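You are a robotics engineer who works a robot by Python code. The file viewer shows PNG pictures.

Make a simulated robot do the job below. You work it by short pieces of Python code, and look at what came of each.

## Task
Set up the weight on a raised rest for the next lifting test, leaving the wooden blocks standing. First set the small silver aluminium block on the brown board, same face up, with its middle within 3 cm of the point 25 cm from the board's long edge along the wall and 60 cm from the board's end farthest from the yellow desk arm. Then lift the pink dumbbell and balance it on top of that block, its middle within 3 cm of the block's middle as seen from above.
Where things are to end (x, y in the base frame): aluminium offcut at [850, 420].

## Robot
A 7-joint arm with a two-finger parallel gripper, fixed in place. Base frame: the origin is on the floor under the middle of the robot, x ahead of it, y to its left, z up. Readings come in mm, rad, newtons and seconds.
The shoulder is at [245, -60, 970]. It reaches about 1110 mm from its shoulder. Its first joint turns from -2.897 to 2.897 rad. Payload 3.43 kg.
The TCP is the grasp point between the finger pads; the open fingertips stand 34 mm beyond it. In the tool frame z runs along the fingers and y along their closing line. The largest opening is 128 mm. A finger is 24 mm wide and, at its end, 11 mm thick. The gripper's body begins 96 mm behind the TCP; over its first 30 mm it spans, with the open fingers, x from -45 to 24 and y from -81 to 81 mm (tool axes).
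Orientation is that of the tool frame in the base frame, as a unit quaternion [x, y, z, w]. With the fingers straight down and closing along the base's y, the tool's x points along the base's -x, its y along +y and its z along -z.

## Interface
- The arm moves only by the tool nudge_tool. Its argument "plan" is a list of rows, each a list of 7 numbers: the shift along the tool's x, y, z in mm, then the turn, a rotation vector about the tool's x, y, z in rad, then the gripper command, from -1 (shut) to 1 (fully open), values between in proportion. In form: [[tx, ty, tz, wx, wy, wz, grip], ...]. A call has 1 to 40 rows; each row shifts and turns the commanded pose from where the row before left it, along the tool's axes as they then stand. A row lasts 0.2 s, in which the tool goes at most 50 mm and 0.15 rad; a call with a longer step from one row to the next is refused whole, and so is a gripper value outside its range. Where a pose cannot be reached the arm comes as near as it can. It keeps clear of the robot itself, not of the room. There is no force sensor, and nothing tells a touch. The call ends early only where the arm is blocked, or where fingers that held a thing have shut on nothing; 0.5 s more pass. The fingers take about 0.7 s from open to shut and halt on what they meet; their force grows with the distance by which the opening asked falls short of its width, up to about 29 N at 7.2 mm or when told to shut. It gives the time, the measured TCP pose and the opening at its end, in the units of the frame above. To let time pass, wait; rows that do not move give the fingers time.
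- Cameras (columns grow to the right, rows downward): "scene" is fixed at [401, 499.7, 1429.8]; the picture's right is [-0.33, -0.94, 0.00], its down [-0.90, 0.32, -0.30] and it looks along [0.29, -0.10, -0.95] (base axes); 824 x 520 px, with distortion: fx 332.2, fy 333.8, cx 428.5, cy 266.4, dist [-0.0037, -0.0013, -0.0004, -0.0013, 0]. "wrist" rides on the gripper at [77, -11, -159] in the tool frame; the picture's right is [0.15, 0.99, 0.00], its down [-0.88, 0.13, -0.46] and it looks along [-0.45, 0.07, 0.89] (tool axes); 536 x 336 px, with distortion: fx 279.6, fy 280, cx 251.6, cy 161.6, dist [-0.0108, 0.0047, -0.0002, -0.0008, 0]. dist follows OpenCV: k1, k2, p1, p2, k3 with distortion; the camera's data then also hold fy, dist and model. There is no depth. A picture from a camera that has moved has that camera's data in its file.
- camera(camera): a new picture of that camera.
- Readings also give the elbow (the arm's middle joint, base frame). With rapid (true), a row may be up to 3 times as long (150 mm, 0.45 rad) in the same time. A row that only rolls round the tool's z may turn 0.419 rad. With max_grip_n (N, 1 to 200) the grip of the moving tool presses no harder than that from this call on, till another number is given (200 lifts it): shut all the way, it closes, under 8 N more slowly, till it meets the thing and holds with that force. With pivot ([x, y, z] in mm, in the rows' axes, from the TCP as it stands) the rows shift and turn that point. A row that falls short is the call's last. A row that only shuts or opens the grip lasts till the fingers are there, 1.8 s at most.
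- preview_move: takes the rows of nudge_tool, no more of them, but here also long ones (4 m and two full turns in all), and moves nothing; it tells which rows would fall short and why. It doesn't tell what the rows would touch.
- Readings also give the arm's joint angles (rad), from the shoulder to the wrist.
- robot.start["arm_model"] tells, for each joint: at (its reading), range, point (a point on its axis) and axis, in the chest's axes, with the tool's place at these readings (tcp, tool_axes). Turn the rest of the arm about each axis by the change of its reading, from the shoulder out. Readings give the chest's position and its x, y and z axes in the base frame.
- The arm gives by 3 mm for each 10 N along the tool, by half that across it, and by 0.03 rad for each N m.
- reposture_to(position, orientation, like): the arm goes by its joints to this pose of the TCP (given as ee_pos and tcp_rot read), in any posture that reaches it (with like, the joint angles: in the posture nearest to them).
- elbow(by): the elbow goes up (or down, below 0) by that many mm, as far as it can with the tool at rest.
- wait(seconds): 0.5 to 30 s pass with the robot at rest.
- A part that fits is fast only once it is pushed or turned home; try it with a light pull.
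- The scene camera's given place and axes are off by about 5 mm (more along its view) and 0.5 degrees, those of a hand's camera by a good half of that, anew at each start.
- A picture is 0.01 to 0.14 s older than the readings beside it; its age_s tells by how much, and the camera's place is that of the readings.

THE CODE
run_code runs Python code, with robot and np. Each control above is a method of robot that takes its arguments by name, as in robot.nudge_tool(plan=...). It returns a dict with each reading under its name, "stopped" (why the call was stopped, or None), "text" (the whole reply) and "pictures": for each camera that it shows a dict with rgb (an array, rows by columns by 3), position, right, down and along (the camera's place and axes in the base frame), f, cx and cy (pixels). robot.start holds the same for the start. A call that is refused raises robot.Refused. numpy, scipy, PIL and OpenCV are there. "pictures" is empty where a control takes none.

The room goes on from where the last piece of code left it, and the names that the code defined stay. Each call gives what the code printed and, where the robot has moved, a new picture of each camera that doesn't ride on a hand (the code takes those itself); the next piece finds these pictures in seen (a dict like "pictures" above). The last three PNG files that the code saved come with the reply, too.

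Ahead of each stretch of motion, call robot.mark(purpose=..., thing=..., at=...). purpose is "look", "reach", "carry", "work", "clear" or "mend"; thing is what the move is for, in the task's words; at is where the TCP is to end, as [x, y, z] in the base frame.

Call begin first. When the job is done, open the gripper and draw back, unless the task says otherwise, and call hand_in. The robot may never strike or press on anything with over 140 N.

Request:
begin()

```text
The code runs in /workdir/runs/start0.
time: 0.0
ee_pos: [457.2, 149.8, 1025.8]
tcp_rot: [0.0, 1.0, 0.0, 0.0]
opening: 128.0
joint angles: [-0.902, -0.304, -0.045, 2.313, 0.056, 1.122, 0.81]
elbow: [186.3, -138.7, 1418.6]
chest position: [259.5, 0.1, 966.7]
chest axes: [[0.9999, 0.0, -0.0136], [0.0, 1.0, 0.0], [0.0136, 0.0, 0.9999]]
at 0 s; pictures: scene
```

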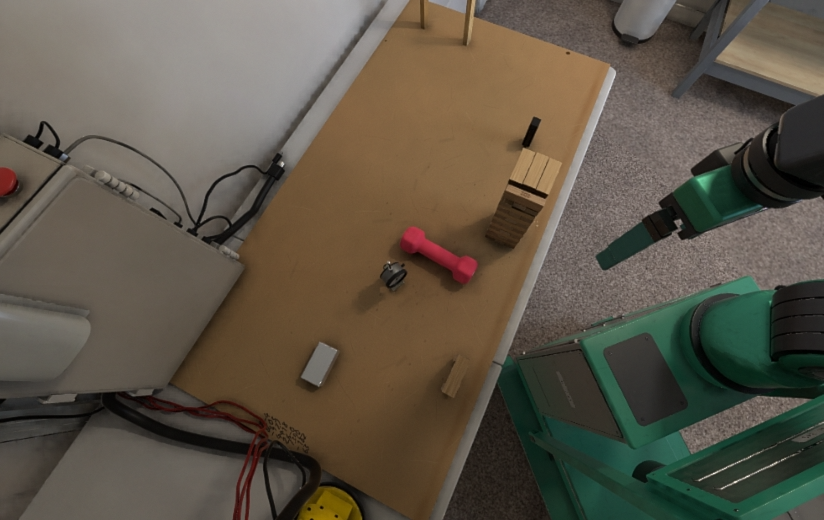

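```python
import numpy as np, cv2
from PIL import Image
s=robot.start
for k,v in s.items():
    if k not in('pictures',): print(k,v)
p=s['pictures']['scene']
print({k:v for k,v in p.items() if k!='rgb'})
w=robot.camera(camera='wrist')
print(w['text'])
pw=w['pictures']['wrist']
print({k:v for k,v in pw.items() if k!='rgb'})
Image.fromarray(pw['rgb']).resize((1072,672),Image.LANCZOS).save('w0.png')
Image.fromarray(p['rgb']).resize((1648,1040),Image.LANCZOS).save('s0.png')
Image.fromarray(p['rgb'][130:420,270:590]).resize((1280,1160),Image.BICUBIC).save('s0c.png')
```

```text
stopped None
text time: 0.0
ee_pos: [457.2, 149.8, 1025.8]
tcp_rot: [0.0, 1.0, 0.0, 0.0]
opening: 128.0
joint angles: [-0.902, -0.304, -0.045, 2.313, 0.056, 1.122, 0.81]
elbow: [186.3, -138.7, 1418.6]
chest position: [259.5, 0.1, 966.7]
chest axes: [[0.9999, 0.0, -0.0136], [0.0, 1.0, 0.0], [0.0136, 0.0, 0.9999]]
time 0.0
ee_pos [457.2, 149.8, 1025.8]
tcp_rot [0.0, 1.0, 0.0, 0.0]
opening 128.0
joint angles [-0.902, -0.304, -0.045, 2.313, 0.056, 1.122, 0.81]
elbow [186.3, -138.7, 1418.6]
chest position [259.5, 0.1, 966.7]
chest axes [[0.9999, 0.0, -0.0136], [0.0, 1.0, 0.0], [0.0136, 0.0, 0.9999]]
arm_model {'at': [-0.90199, -0.30369, -0.0452, 2.31274, 0.05515, 1.1226, 0.80948], 'range': [[-2.86234, 2.86234], [-1.46608, 2.05949], [-2.56563, 2.56563], [0.03491, 2.56563], [-1.46608, 1.46608], [-2.00713, 2.00713], [-3.00197, 3.00197]], 'point': [[-11.2, -60.0, -146.5], [-13.3, -60.0, 3.5], [-40.4, -92.1, 133.6], [-78.0, -137.1, 449.9], [121.9, 95.0, 355.1], [176.6, 151.2, 319.2], [178.5, 151.2, 249.3]], 'axis': [[0.0136, 0.0, -0.9999], [-0.7844, 0.6201, -0.0107], [-0.1985, -0.2346, 0.9516], [-0.7571, 0.6533, 0.0032], [-0.2743, -0.3135, -0.9091], [-0.7232, 0.6903, -0.0198], [0.0274, 0.0001, -0.9996]], 'slides':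 [False, False, False, False, False, False, False], 'tcp': [183.5, 151.2, 68.3], 'tool_axes': [[-0.9996, 0.0007, -0.0274], [0.0007, 1.0, 0.0001], [0.0274, 0.0001, -0.9996]]}
{'position': array([ 401. ,  499.7, 1429.8]), 'right': array([-0.3348, -0.9423,  0.    ]), 'down': array([-0.8981,  0.3191, -0.3028]), 'along': array([ 0.2853, -0.1014, -0.9531]), 'f': 332.2, 'cx': 428.5, 'cy': 266.4, 'fy': 333.8, 'dist': array([-0.0037, -0.0013, -0.0004, -0.0013,  0.    ]), 'model': 'radial', 'age_s': 0.07}
taken
{'position': array([ 380.2,  139.8, 1184.3]), 'right': array([-1.453e-01,  9.894e-01,  2.000e-04]), 'down': array([0.881 , 0.1293, 0.4551]), 'along': array([ 0.4502,  0.0663, -0.8905]), 'f': 279.6, 'cx': 251.6, 'cy': 161.6, 'fy': 280.0, 'dist': array([-0.0108,  0.0047, -0.0002, -0.0008,  0.    ]), 'model': 'radial', 'age_s': 0.021}
at 0 s; pictures: w0.png, s0.png, s0c.png
```

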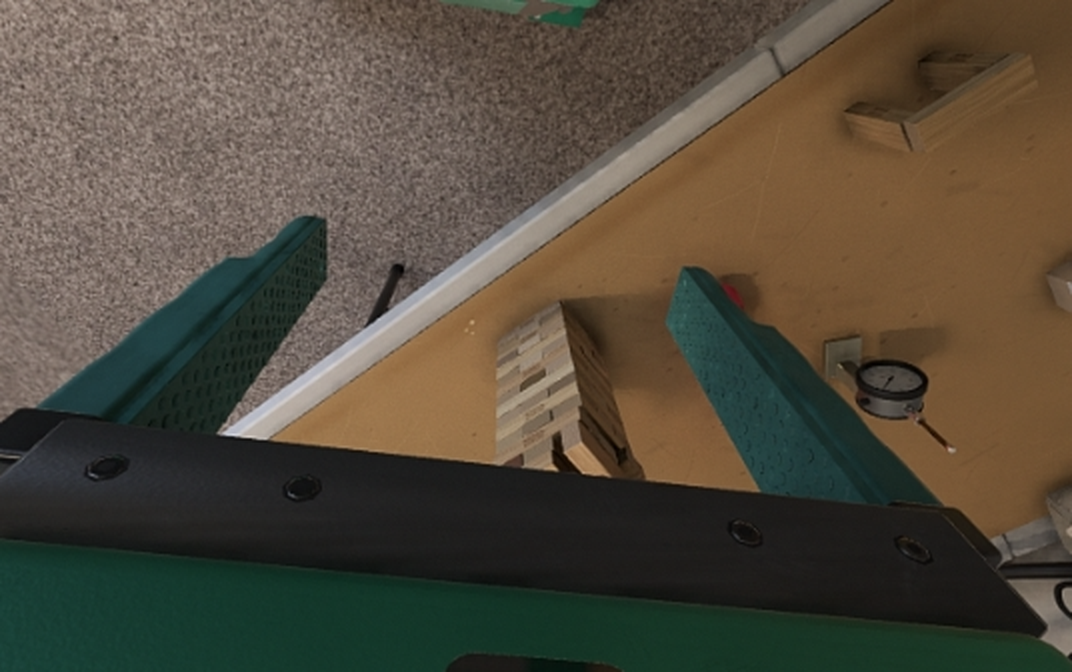

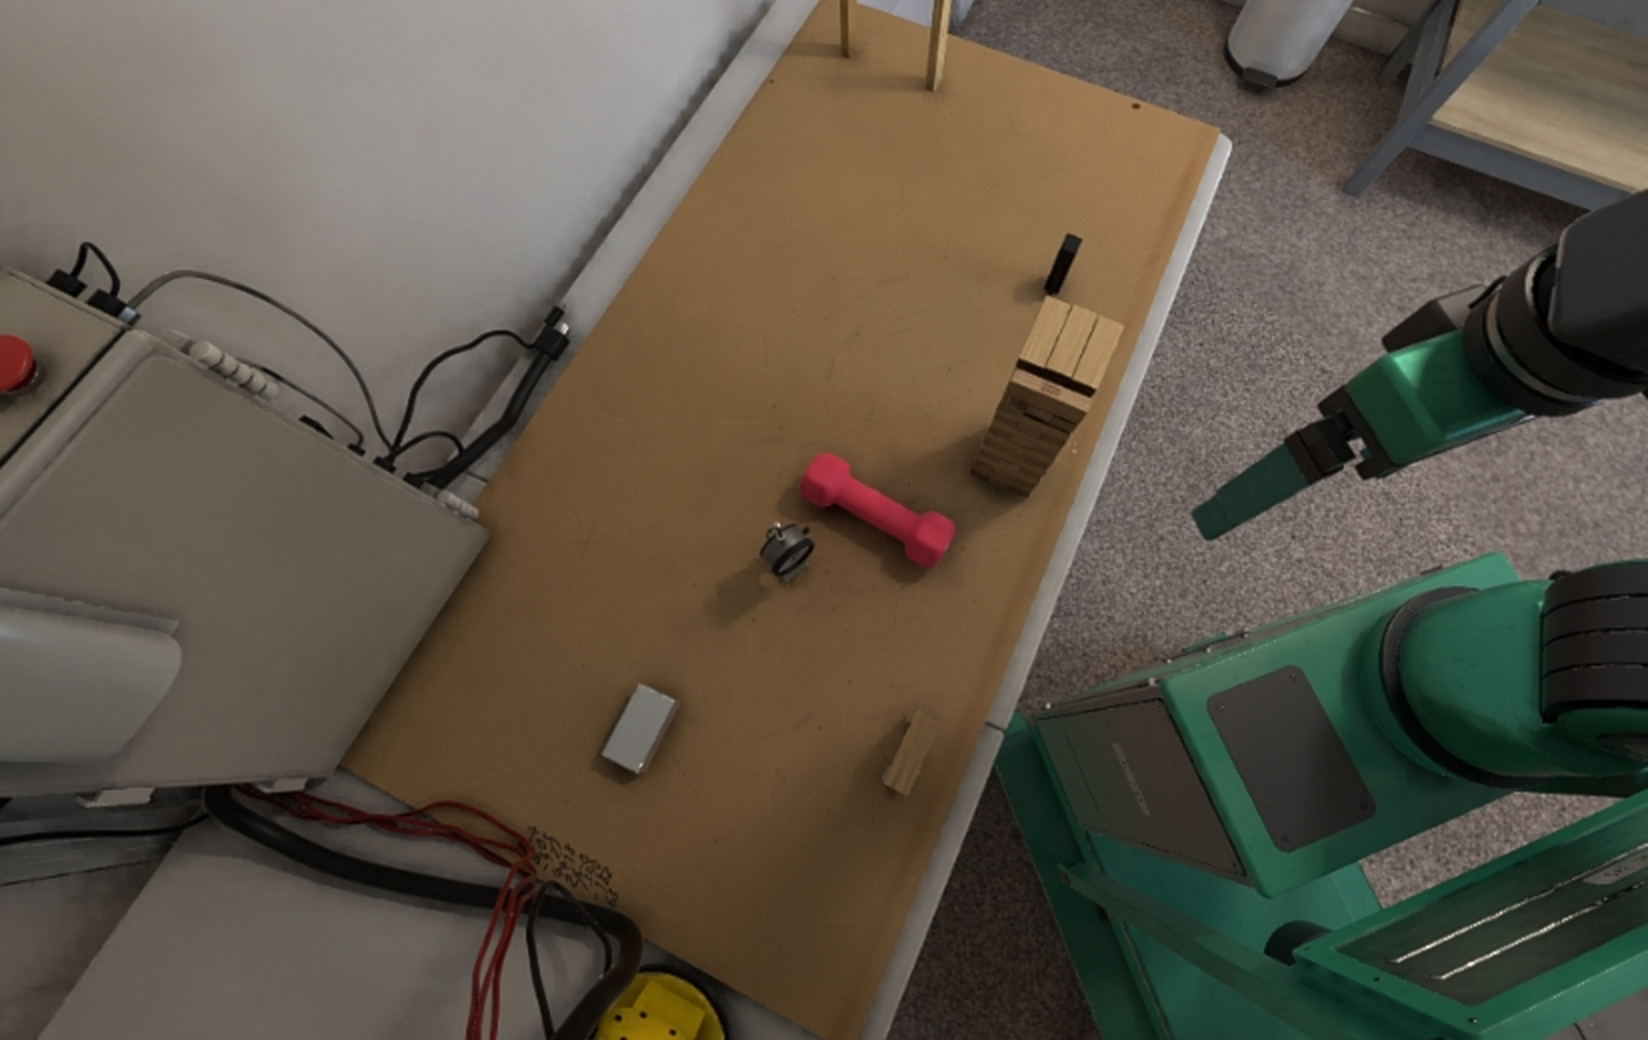

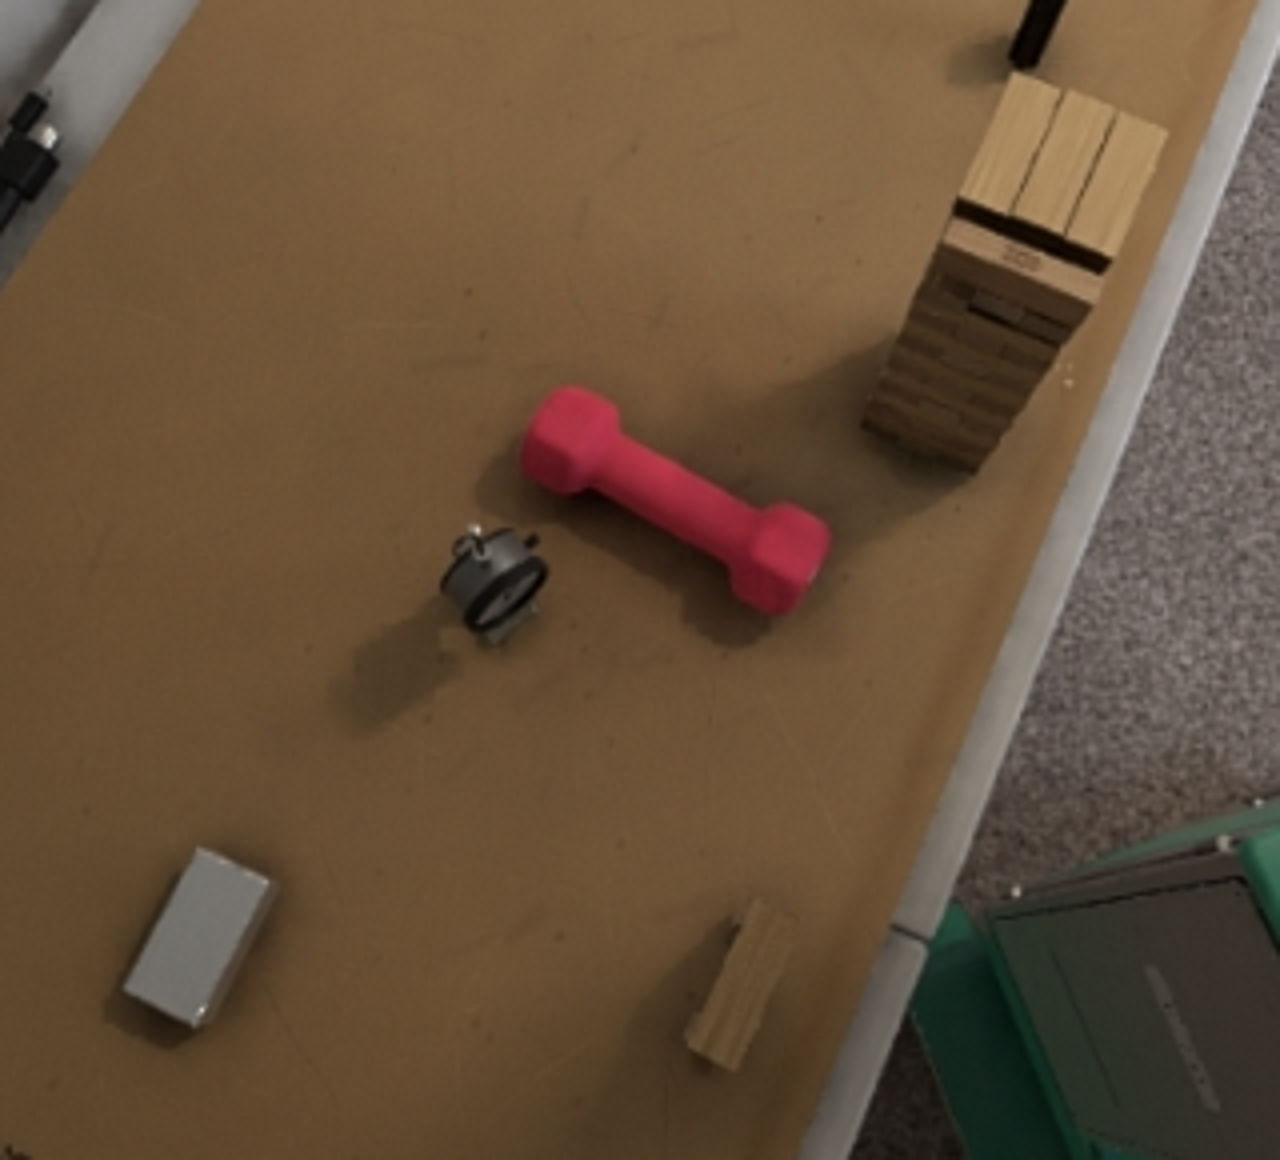

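```python
from scipy.spatial.transform import Rotation as Rot
def Kd(p): return np.array([[p['f'],0,p['cx']],[0,p['fy'],p['cy']],[0,0,1.]]), np.array(p['dist'],float)
def Rm(p): return np.array([p['right'],p['down'],p['along']],float).T
def ray(p,uv):
    K,d=Kd(p)
    n=cv2.undistortPoints(np.array([[uv]],float),K,d)[0,0]
    v=Rm(p)@np.array([n[0],n[1],1.]); return np.array(p['position'],float), v/np.linalg.norm(v)
def onz(p,uv,z):
    o,v=ray(p,uv); return o+v*(z-o[2])/v[2]
def tri(*obs):
    A=np.zeros((3,3));b=np.zeros(3);rs=[ray(p,uv) for p,uv in obs]
    for o,v in rs:
        M=np.eye(3)-np.outer(v,v);A+=M;b+=M@o
    X=np.linalg.solve(A,b)
    return X.round(1),[round(float(np.linalg.norm(np.cross(X-o,v))),1) for o,v in rs]
def proj(p,X):
    K,d=Kd(p); X=np.atleast_2d(np.array(X,float))
    c=(X-p['position'])@Rm(p)
    return cv2.projectPoints(c,np.zeros(3),np.zeros(3),K,d)[0][:,0]
from PIL import ImageDraw
def crop(p,x0,y0,x1,y1,sc,name,pts=None,step=10,gain=1.0):
    a=np.clip(p['rgb'][y0:y1,x0:x1].astype(float)*gain,0,255).astype(np.uint8)
    im=Image.fromarray(a).resize(((x1-x0)*sc,(y1-y0)*sc),Image.BICUBIC)
    d=ImageDraw.Draw(im)
    for x in range((x0//step+1)*step,x1,step):
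        X=(x-x0+.5)*sc; d.line([X,0,X,8],fill='yellow'); d.text((X+2,8),str(x),fill='yellow')
    for y in range((y0//step+1)*step,y1,step):
        Y=(y-y0+.5)*sc; d.line([0,Y,8,Y],fill='yellow'); d.text((10,Y-5),str(y),fill='yellow')
    if pts is not None:
        for u,v in pts:
            X=(u-x0+.5)*sc;Y=(v-y0+.5)*sc; d.ellipse([X-2,Y-2,X+2,Y+2],outline='cyan')
    im.save(name)
S0=p; W0=pw
crop(S0,440,130,580,270,8,'a.png',gain=1.4)
crop(W0,220,130,340,250,8,'b.png',gain=1.4)
crop(W0,370,0,536,240,5,'c.png',gain=1.4)
print(tri((S0,(492.7,361.7)),(W0,(391.2,37.8))))
print(tri((S0,(536.5,225)),(W0,(235.7,160.7))))
print(tri((S0,(536.3,221.8)),(W0,(234.3,165))))
```

```text
(array([374.7, 364.3, 699. ]), [0.7, 0.7])
(array([628.2, 144.5, 702. ]), [1.6, 1.6])
(array([635.2, 143.1, 706. ]), [1.0, 1.0])
at 0 s; pictures: a.png, b.png, c.png
```

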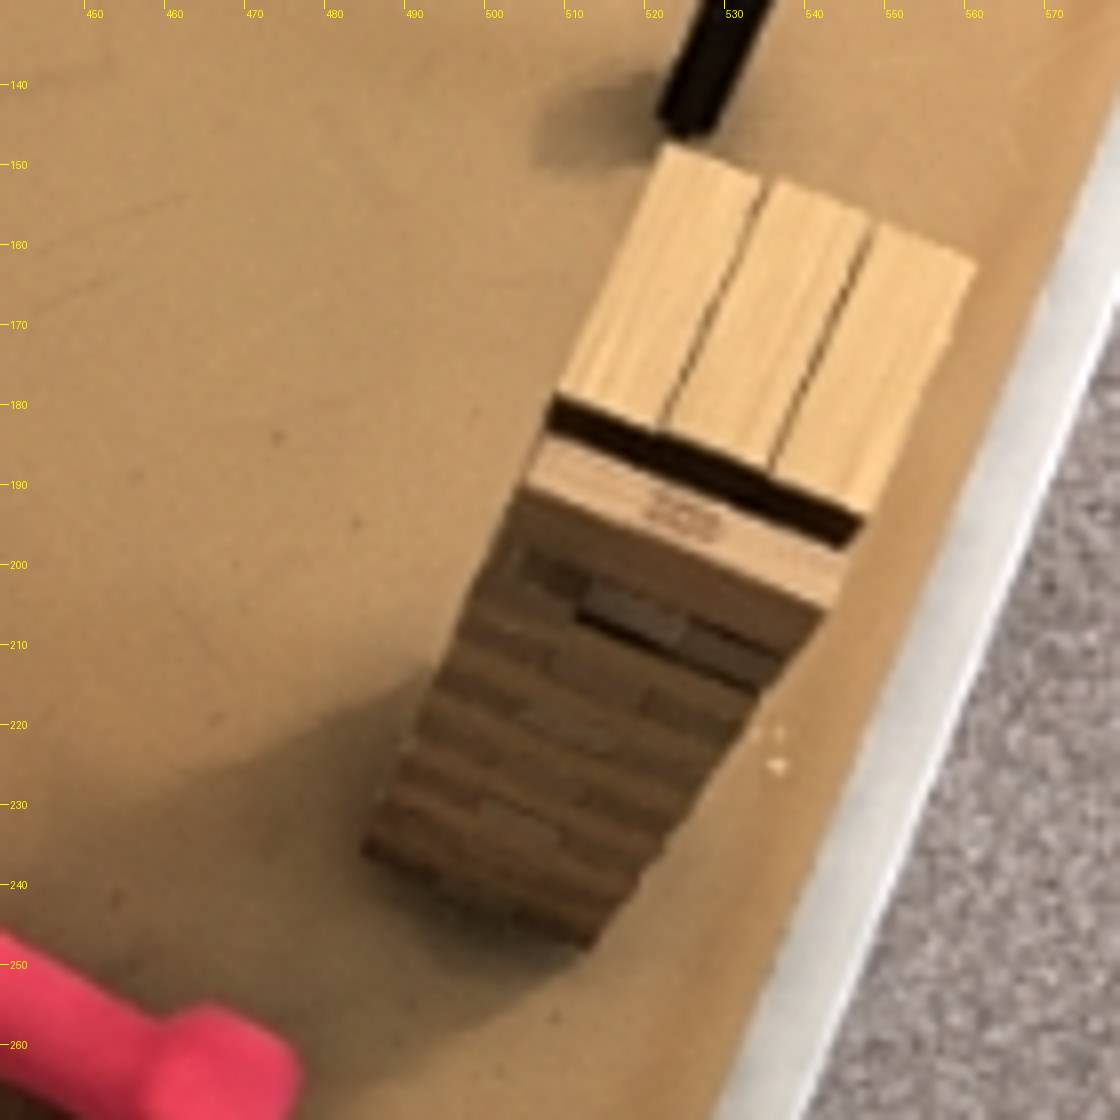

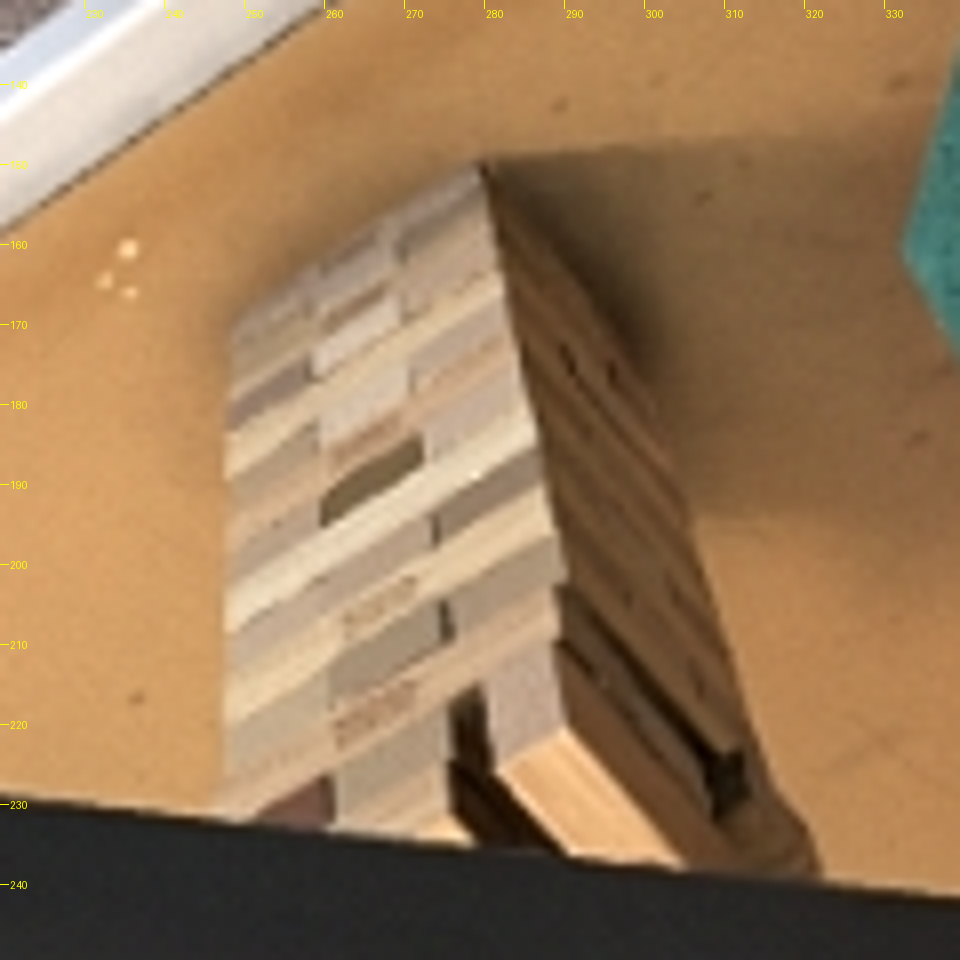

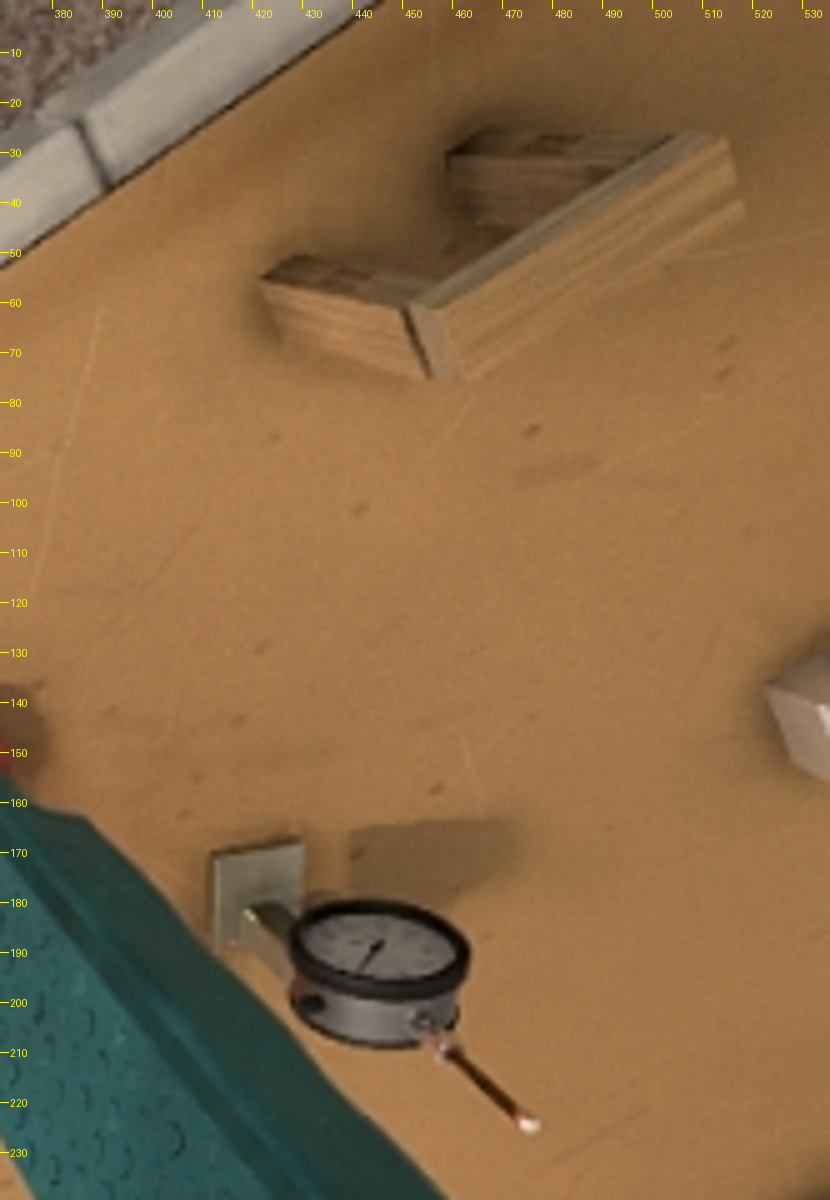

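```python
crop(S0,290,330,350,400,14,'a.png',gain=1.5,step=5)
crop(S0,370,215,490,305,10,'b.png',gain=1.5,step=5)
# ortho map
def ortho(p,z,x0,x1,y0,y1,res=1.0):
    xs=np.arange(x1,x0,-res); ys=np.arange(y1,y0,-res)
    X,Y=np.meshgrid(xs,ys,indexing='ij')
    uv=proj(p,np.c_[X.ravel(),Y.ravel(),np.full(X.size,z)]).reshape(X.shape+(2,)).astype(np.float32)
    return cv2.remap(p['rgb'],uv[...,0],uv[...,1],cv2.INTER_CUBIC)
def orthoim(p,z,x0,x1,y0,y1,res,name,pts=(),step=100):
    im=Image.fromarray(ortho(p,z,x0,x1,y0,y1,res)); d=ImageDraw.Draw(im)
    for x in range(int(np.ceil(x0/step)*step),int(x1),step):
        Y=(x1-x)/res; d.line([0,Y,12,Y],fill='yellow'); d.text((14,Y-5),f'x{x}',fill='yellow')
    for y in range(int(np.ceil(y0/step)*step),int(y1),step):
        X=(y1-y)/res; d.line([X,0,X,12],fill='yellow'); d.text((X+2,12),f'y{y}',fill='yellow')
    for x,y in pts:
        X=(y1-y)/res;Y=(x1-x)/res; d.ellipse([X-4,Y-4,X+4,Y+4],outline='cyan')
    im.save(name)
orthoim(S0,702,0,1600,-350,1150,1.5,'c.png',pts=[(850,420),(245,-60),(457,150)])
print(tri((S0,(536.7,225.1)),(W0,(235.5,160.5))))
print(tri((S0,(513.2,248)),(W0,(279.5,149.5))))
print(tri((S0,(509,256.7)),(W0,(289.5,142.5))))
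```

```text
(array([627.9, 144.1, 701.9]), [1.5, 1.5])
(array([591.3, 223. , 706.7]), [2.3, 2.3])
(array([575.9, 239.4, 703.2]), [2.2, 2.2])
at 0 s; pictures: a.png, b.png, c.png
```

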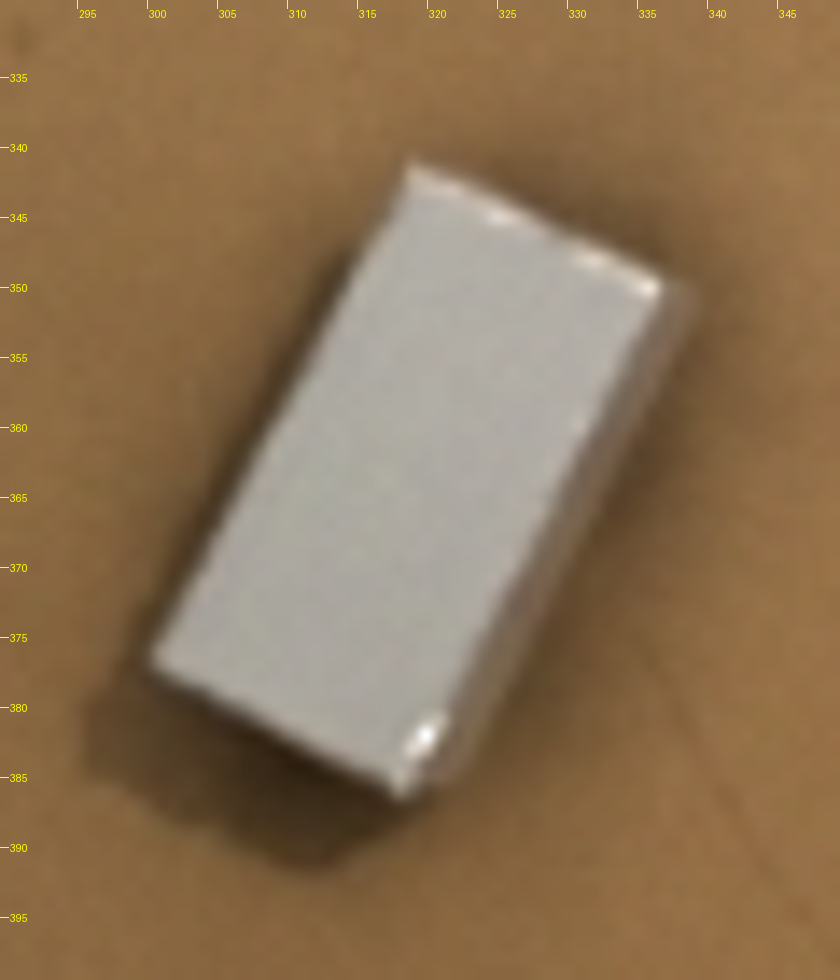

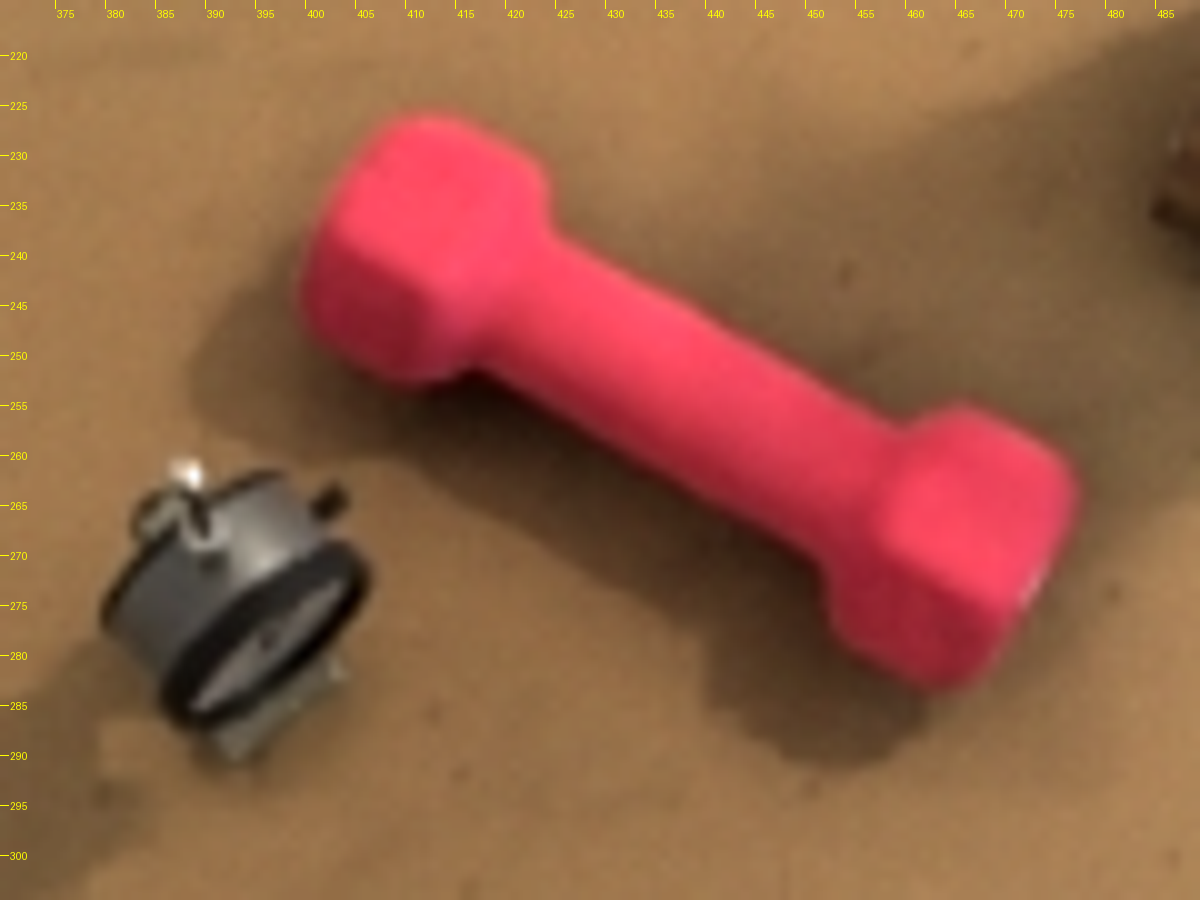

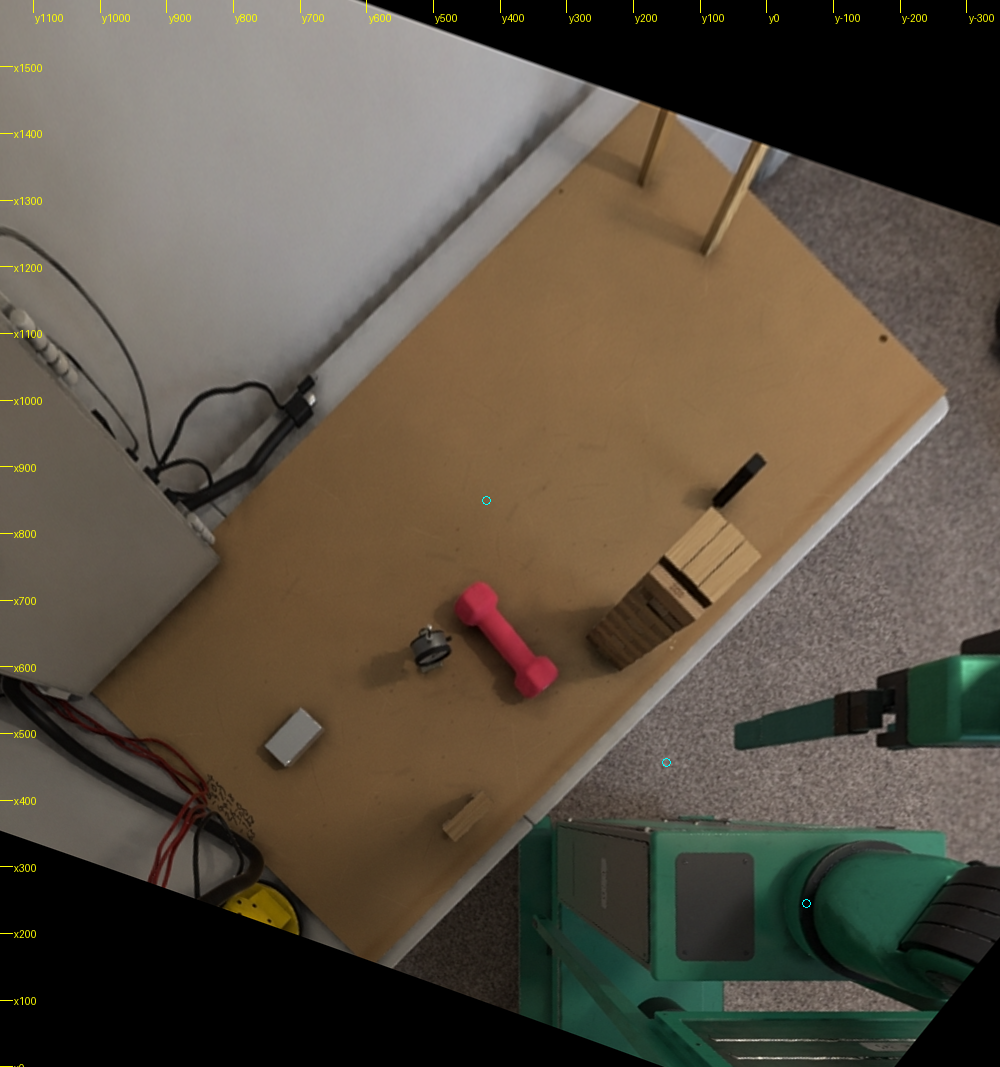

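```python
print('gauge tip',tri((S0,(388.2,261.8)),(W0,(475.5,224.5))))
print('tower',tri((S0,(543,205.7)),(W0,(290,220.5))))
print('block base corner',tri((S0,(339.5,350.3)),(W0,(522.5,137))))
for z in (727,732):
    c=np.array([onz(S0,uv,z) for uv in [(318.7,340.8),(337,349.5),(318.3,386.6),(300,376.7)]])
    print(z,c.round(1),c.mean(0),[np.linalg.norm(c[i]-c[(i+1)%4]).round(1) for i in range(4)])
    d=(c[0]-c[3])+(c[1]-c[2]);print(np.degrees(np.arctan2(d[1],d[0])))
print(onz(S0,(339.5,350.3),702),onz(S0,(322,385.5),702))
for z in (900,930): print([onz(S0,uv,z).round() for uv in [(522.5,147),(561.5,162),(547.5,194),(509,178.5)]])
orthoim(S0,727,520,760,270,560,0.25,'a.png',step=20)
crop(S0,580,80,824,290,5,'b.png',gain=1.5,step=20)

R0=Rot.from_quat([0,1,0,0])
def Ryaw(deg): return Rot.from_euler('z',deg,degrees=True)*R0
cmd={'p':np.array(s['ee_pos'],float),'R':Rot.from_quat(s['tcp_rot']),'g':1.0}
def g_of(mm): return mm/64.-1
def rows_from(poses,start=None):
    st=start or cmd; p0,Ra=st['p'],st['R']; rows=[]
    for p1,Rb,g in poses:
        rows.append([*map(float,Ra.inv().apply(p1-p0)),*map(float,(Ra.inv()*Rb).as_rotvec()),float(g)]); p0,Ra=p1,Rb
    return rows
def path(wps,R1=None,g1=None,vmax=42,wmax=0.13,rspan=(0,1),gspan=(0,1),blend=60,nmin=3,start=None,ramp=0.3):
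    st=start or cmd
    P=[st['p']]+[np.array(w,float) for w in wps]
    pts=[P[0]]
    for i in range(1,len(P)-1):
        a,b,c=P[i-1],P[i],P[i+1]
        la,lc=np.linalg.norm(b-a),np.linalg.norm(c-b)
        ra=min(blend,la*(0.7 if i==1 else 0.5)); rc=min(blend,lc*(0.7 if i==len(P)-2 else 0.5))
        A=b+(a-b)/la*ra;C=b+(c-b)/lc*rc
        pts+=[(1-t)**2*A+2*t*(1-t)*b+t*t*C for t in np.linspace(0,1,20)]
    pts.append(P[-1]);pts=np.array(pts)
    L=np.r_[0,np.cumsum(np.linalg.norm(np.diff(pts,axis=0),axis=1))]
    R1=st['R'] if R1 is None else R1; g1=st['g'] if g1 is None else g1
    rv=(st['R'].inv()*R1).as_rotvec()
    tt=np.linspace(0,1,1001); v=np.sin(np.pi/2*np.clip(np.minimum(tt,1-tt)/ramp,0,1)); ss=np.cumsum(v);ss/=ss[-1]
    sm=lambda x:0.5*x+0.5*(3*x*x-2*x**3)
    for n in range(nmin,41):
        out=[]
        for u in np.interp(np.arange(1,n+1)/n,tt,ss):
            q=np.array([np.interp(u*L[-1],L,pts[:,k]) for k in range(3)])
            fr=sm(np.clip((u-rspan[0])/(rspan[1]-rspan[0]),0,1)); fg=np.clip((u-gspan[0])/(gspan[1]-gspan[0]),0,1)
            out.append((q,st['R']*Rot.from_rotvec(rv*fr),st['g']+(g1-st['g'])*fg))
        r=np.array(rows_from(out,st))
        if np.linalg.norm(r[:,:3],axis=1).max()<=vmax and np.linalg.norm(r[:,3:6],axis=1).max()<=wmax: return out
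    raise ValueError('too long')
def run(poses,**kw):
    r=robot.nudge_tool(plan=rows_from(poses),**kw)
    cmd['p'],cmd['R'],cmd['g']=poses[-1]
    print(r['text']); print('stopped',r['stopped'],'cmd',cmd['p'].round(1),'rot err',(Rot.from_quat(r['tcp_rot'])*cmd['R'].inv()).as_rotvec().round(4))
    return r
ps=path([(486,640,930),(489,700,830)],Ryaw(-46),g_of(85),blend=120)
print(len(ps)); print(robot.preview_move(plan=rows_from(ps))['text'])
```

```text
gauge tip (array([600.7, 505.4, 862.4]), [2.5, 2.5])
tower (array([593.6, 219.1, 909.6]), [0.4, 0.4])
block base corner (array([501.7, 662. , 708.7]), [3.7, 3.7])
727 [[535.7 693.2 727. ]
 [506.1 661.9 727. ]
 [449.1 715.4 727. ]
 [479.6 745.5 727. ]] [492.63341817 704.01318587 727.        ] [np.float64(43.1), np.float64(78.1), np.float64(42.9), np.float64(76.8)]
-43.07195080348785
732 [[534.8 691.8 732. ]
 [505.4 660.8 732. ]
 [448.8 713.9 732. ]
 [479.  743.8 732. ]] [491.98150142 702.55962023 732.        ] [np.float64(42.7), np.float64(77.6), np.float64(42.6), np.float64(76.2)]
-43.07195080348785
[506.4687825  663.13171772 702.        ] [450.33027832 715.3565919  702.        ]
[array([722., 197., 900.]), array([668., 142., 900.]), array([616., 196., 900.]), array([668., 248., 900.])]
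[array([704., 214., 930.]), array([653., 162., 930.]), array([604., 213., 930.]), array([653., 263., 930.])]
19
every row is in reach
at 0 s; pictures: scene, a.png, b.png
```

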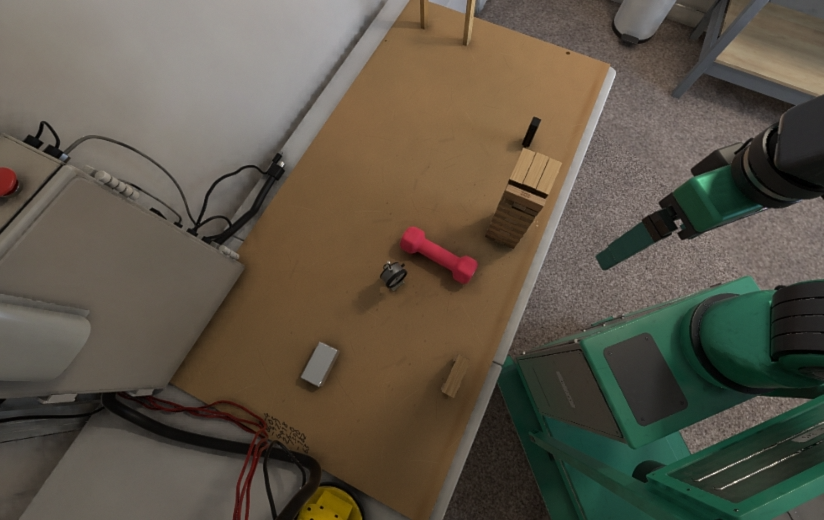

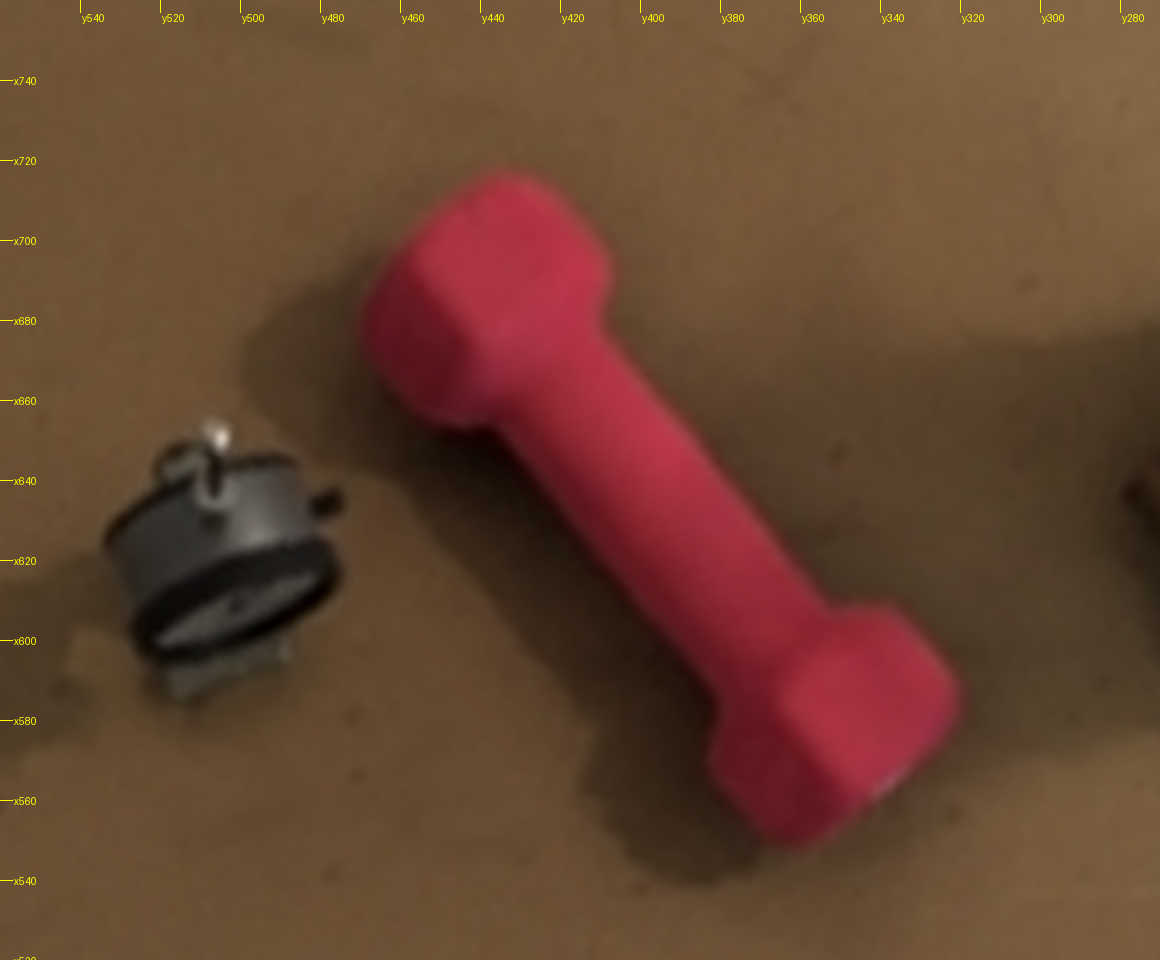

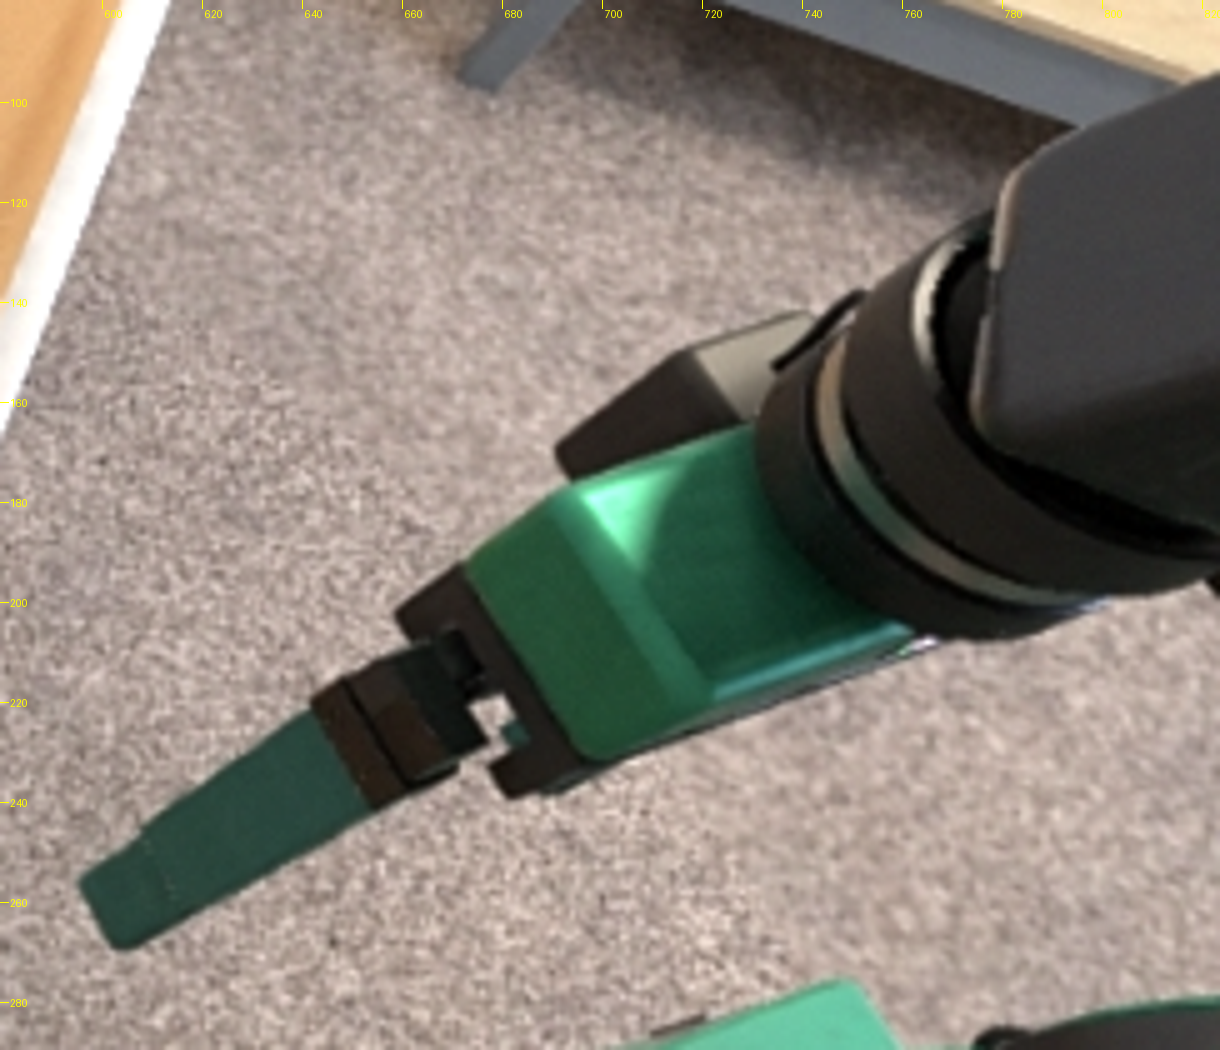

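```python
ps=path([(488,660,940),(492,703,815)],Ryaw(47),g_of(112),blend=130,rspan=(0,0.85))
pv=robot.preview_move(plan=rows_from(ps))['text'];print(len(ps),pv)
if 'every row' in pv:
    robot.mark(purpose='reach',thing='small silver aluminium block',at=[492,703,740])
    r=run(ps)
    W1=robot.camera(camera='wrist')['pictures']['wrist']
    crop(W1,0,0,536,336,2,'a.png',step=50)
    uv=proj(W1,[492,703,720])[0].astype(int);print(uv)
    crop(W1,uv[0]-70,uv[1]-50,uv[0]+70,uv[1]+50,8,'b.png')
```

```text
20 every row is in reach
time: 5.0
ee_pos: [491.5, 703.8, 817.5]
tcp_rot: [-0.399, 0.917, 0.003, 0.001]
opening: 114.0
joint angles: [-1.278, 0.998, 0.009, 0.942, 0.051, 1.192, 0.414]
elbow: [360.4, 327.4, 1182.5]
joints allow a turn about the tool's z of: [3.665, -4.538]
chest position: [259.1, 0.2, 966.7]
chest axes: [[0.9999, 0.0, -0.0137], [0.0, 1.0, 0.0], [0.0137, 0.0, 0.9999]]
stopped None cmd [492. 703. 815.] rot err [0.0063 0.0006 0.0005]
[251 111]
at 5 s; pictures: scene, a.png, b.png
```

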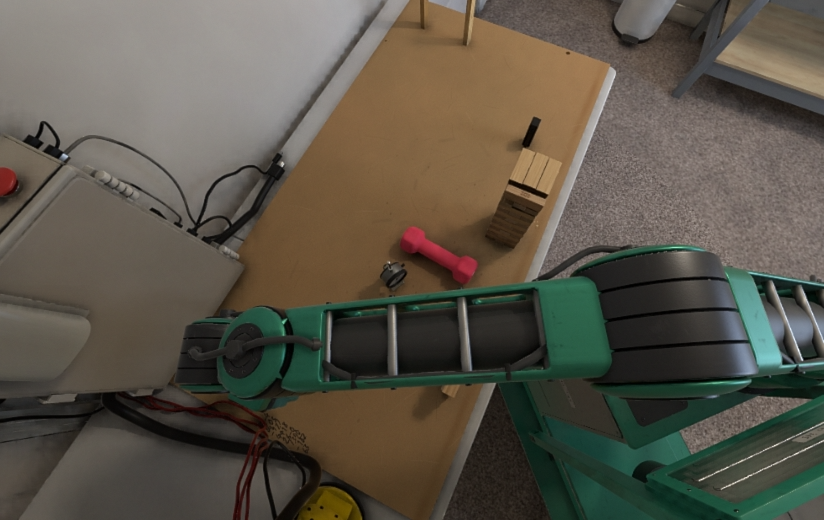

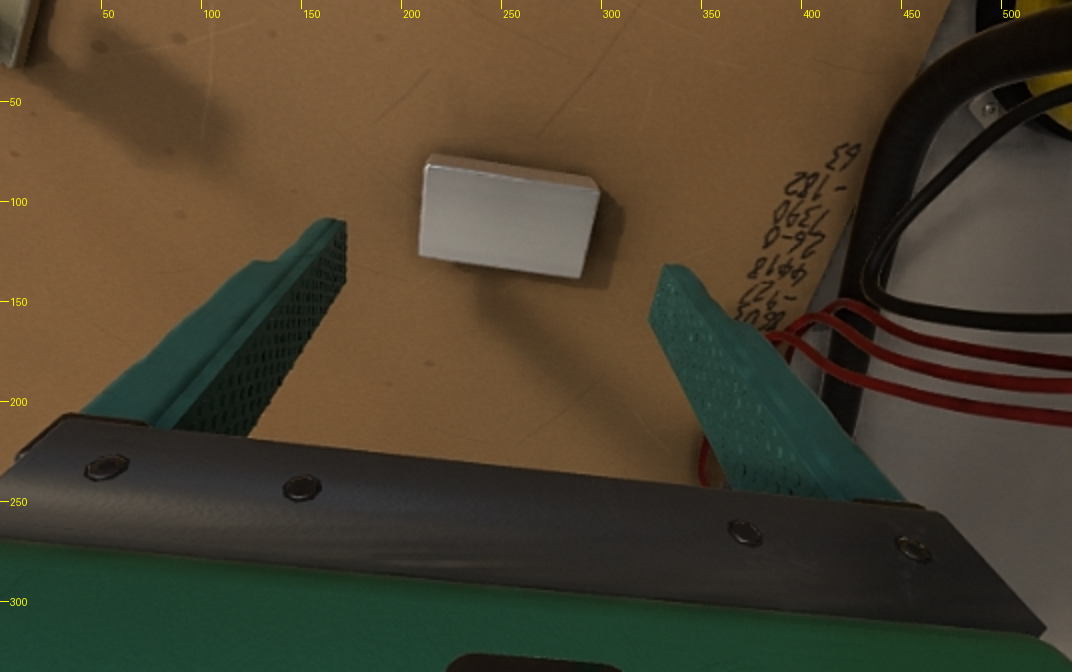

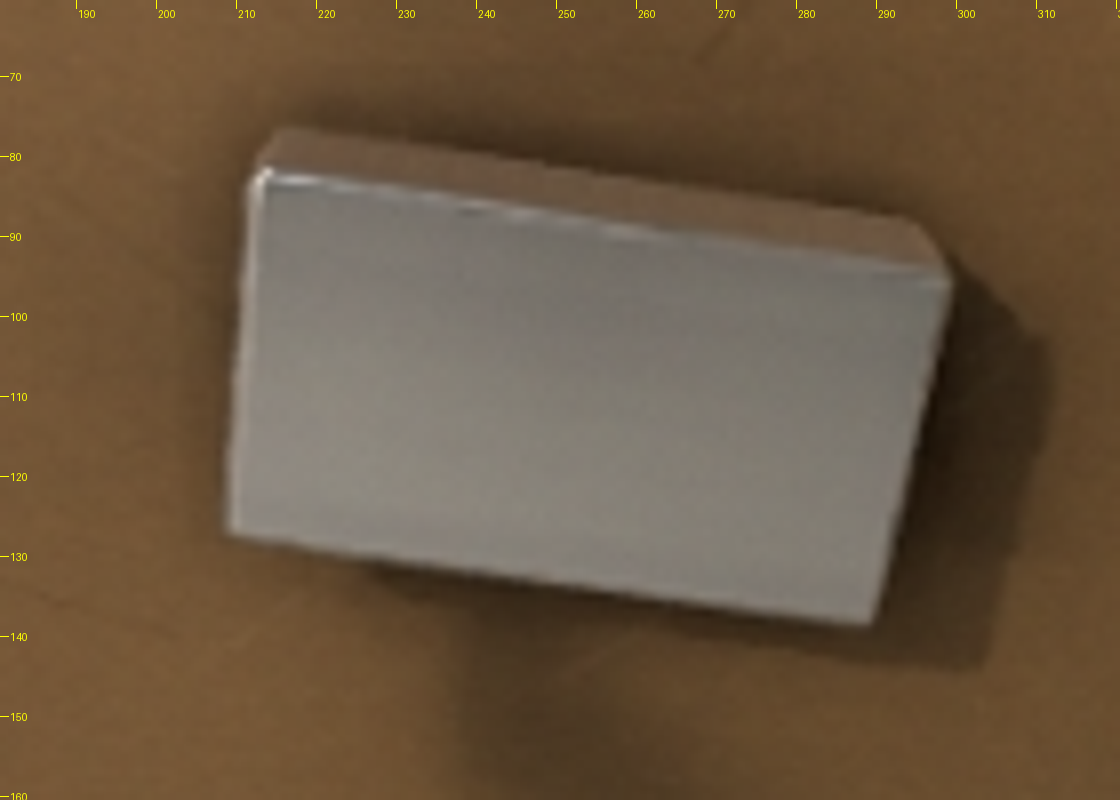

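```python
sb=[(318.7,340.8),(337,349.5),(318.3,386.6),(300,376.7)]
wb=[(208.7,127.3),(211.8,81.5),(299.8,94),(289.5,138.8)]
for a,b in zip(sb,wb): print(tri((S0,a),(W1,b)))
for z in (722,727):
    c=np.array([onz(W1,uv,z) for uv in wb]); print(z,c.round(1),c.mean(0),[np.linalg.norm(c[i]-c[(i+1)%4]).round(1) for i in range(4)])
    d=(c[0]-c[3])+(c[1]-c[2]);print(np.degrees(np.arctan2(d[1],d[0])))
print(onz(W1,(215,76),702),onz(W1,(295,87.7),702))
print(tri((W0,(522.5,137)),(W1,(215,76))))
def enh(a):
    g=cv2.cvtColor(a,cv2.COLOR_RGB2GRAY).astype(np.float32)
    h=cv2.GaussianBlur(g,(0,0),1.0)/(cv2.GaussianBlur(g,(0,0),12)+1)
    return np.clip(128+(h-1)*700,0,255).astype(np.uint8)
ims=[enh(ortho(q,702,400,680,440,700,0.5)) for q in (S0,W0,W1)]
Image.fromarray(np.hstack(ims)).save('a.png')
```

```text
(array([537.6, 695.2, 713.9]), [1.7, 1.7])
(array([503.5, 659.4, 734.5]), [1.6, 1.6])
(array([446.1, 700.2, 771.4]), [1.5, 1.5])
(array([480.3, 753.5, 704.2]), [1.9, 1.9])
722 [[534.  691.8 722. ]
 [504.9 659.7 722. ]
 [446.  713.5 722. ]
 [476.3 745.9 722. ]] [490.3162597  702.72316373 722.        ] [np.float64(43.4), np.float64(79.8), np.float64(44.3), np.float64(79.0)]
-42.81872352563467
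727 [[532.3 690.7 727. ]
 [503.7 659.2 727. ]
 [446.1 712.  727. ]
 [475.8 743.7 727. ]] [489.46382277 701.43365872 727.        ] [np.float64(42.5), np.float64(78.2), np.float64(43.4), np.float64(77.5)]
-42.81872352563468
[503.77460222 659.09226603 702.        ] [446.72969259 711.61613972 702.        ]
(array([499.4, 658.3, 712.4]), [2.2, 2.2])
at 5 s; pictures: a.png
```

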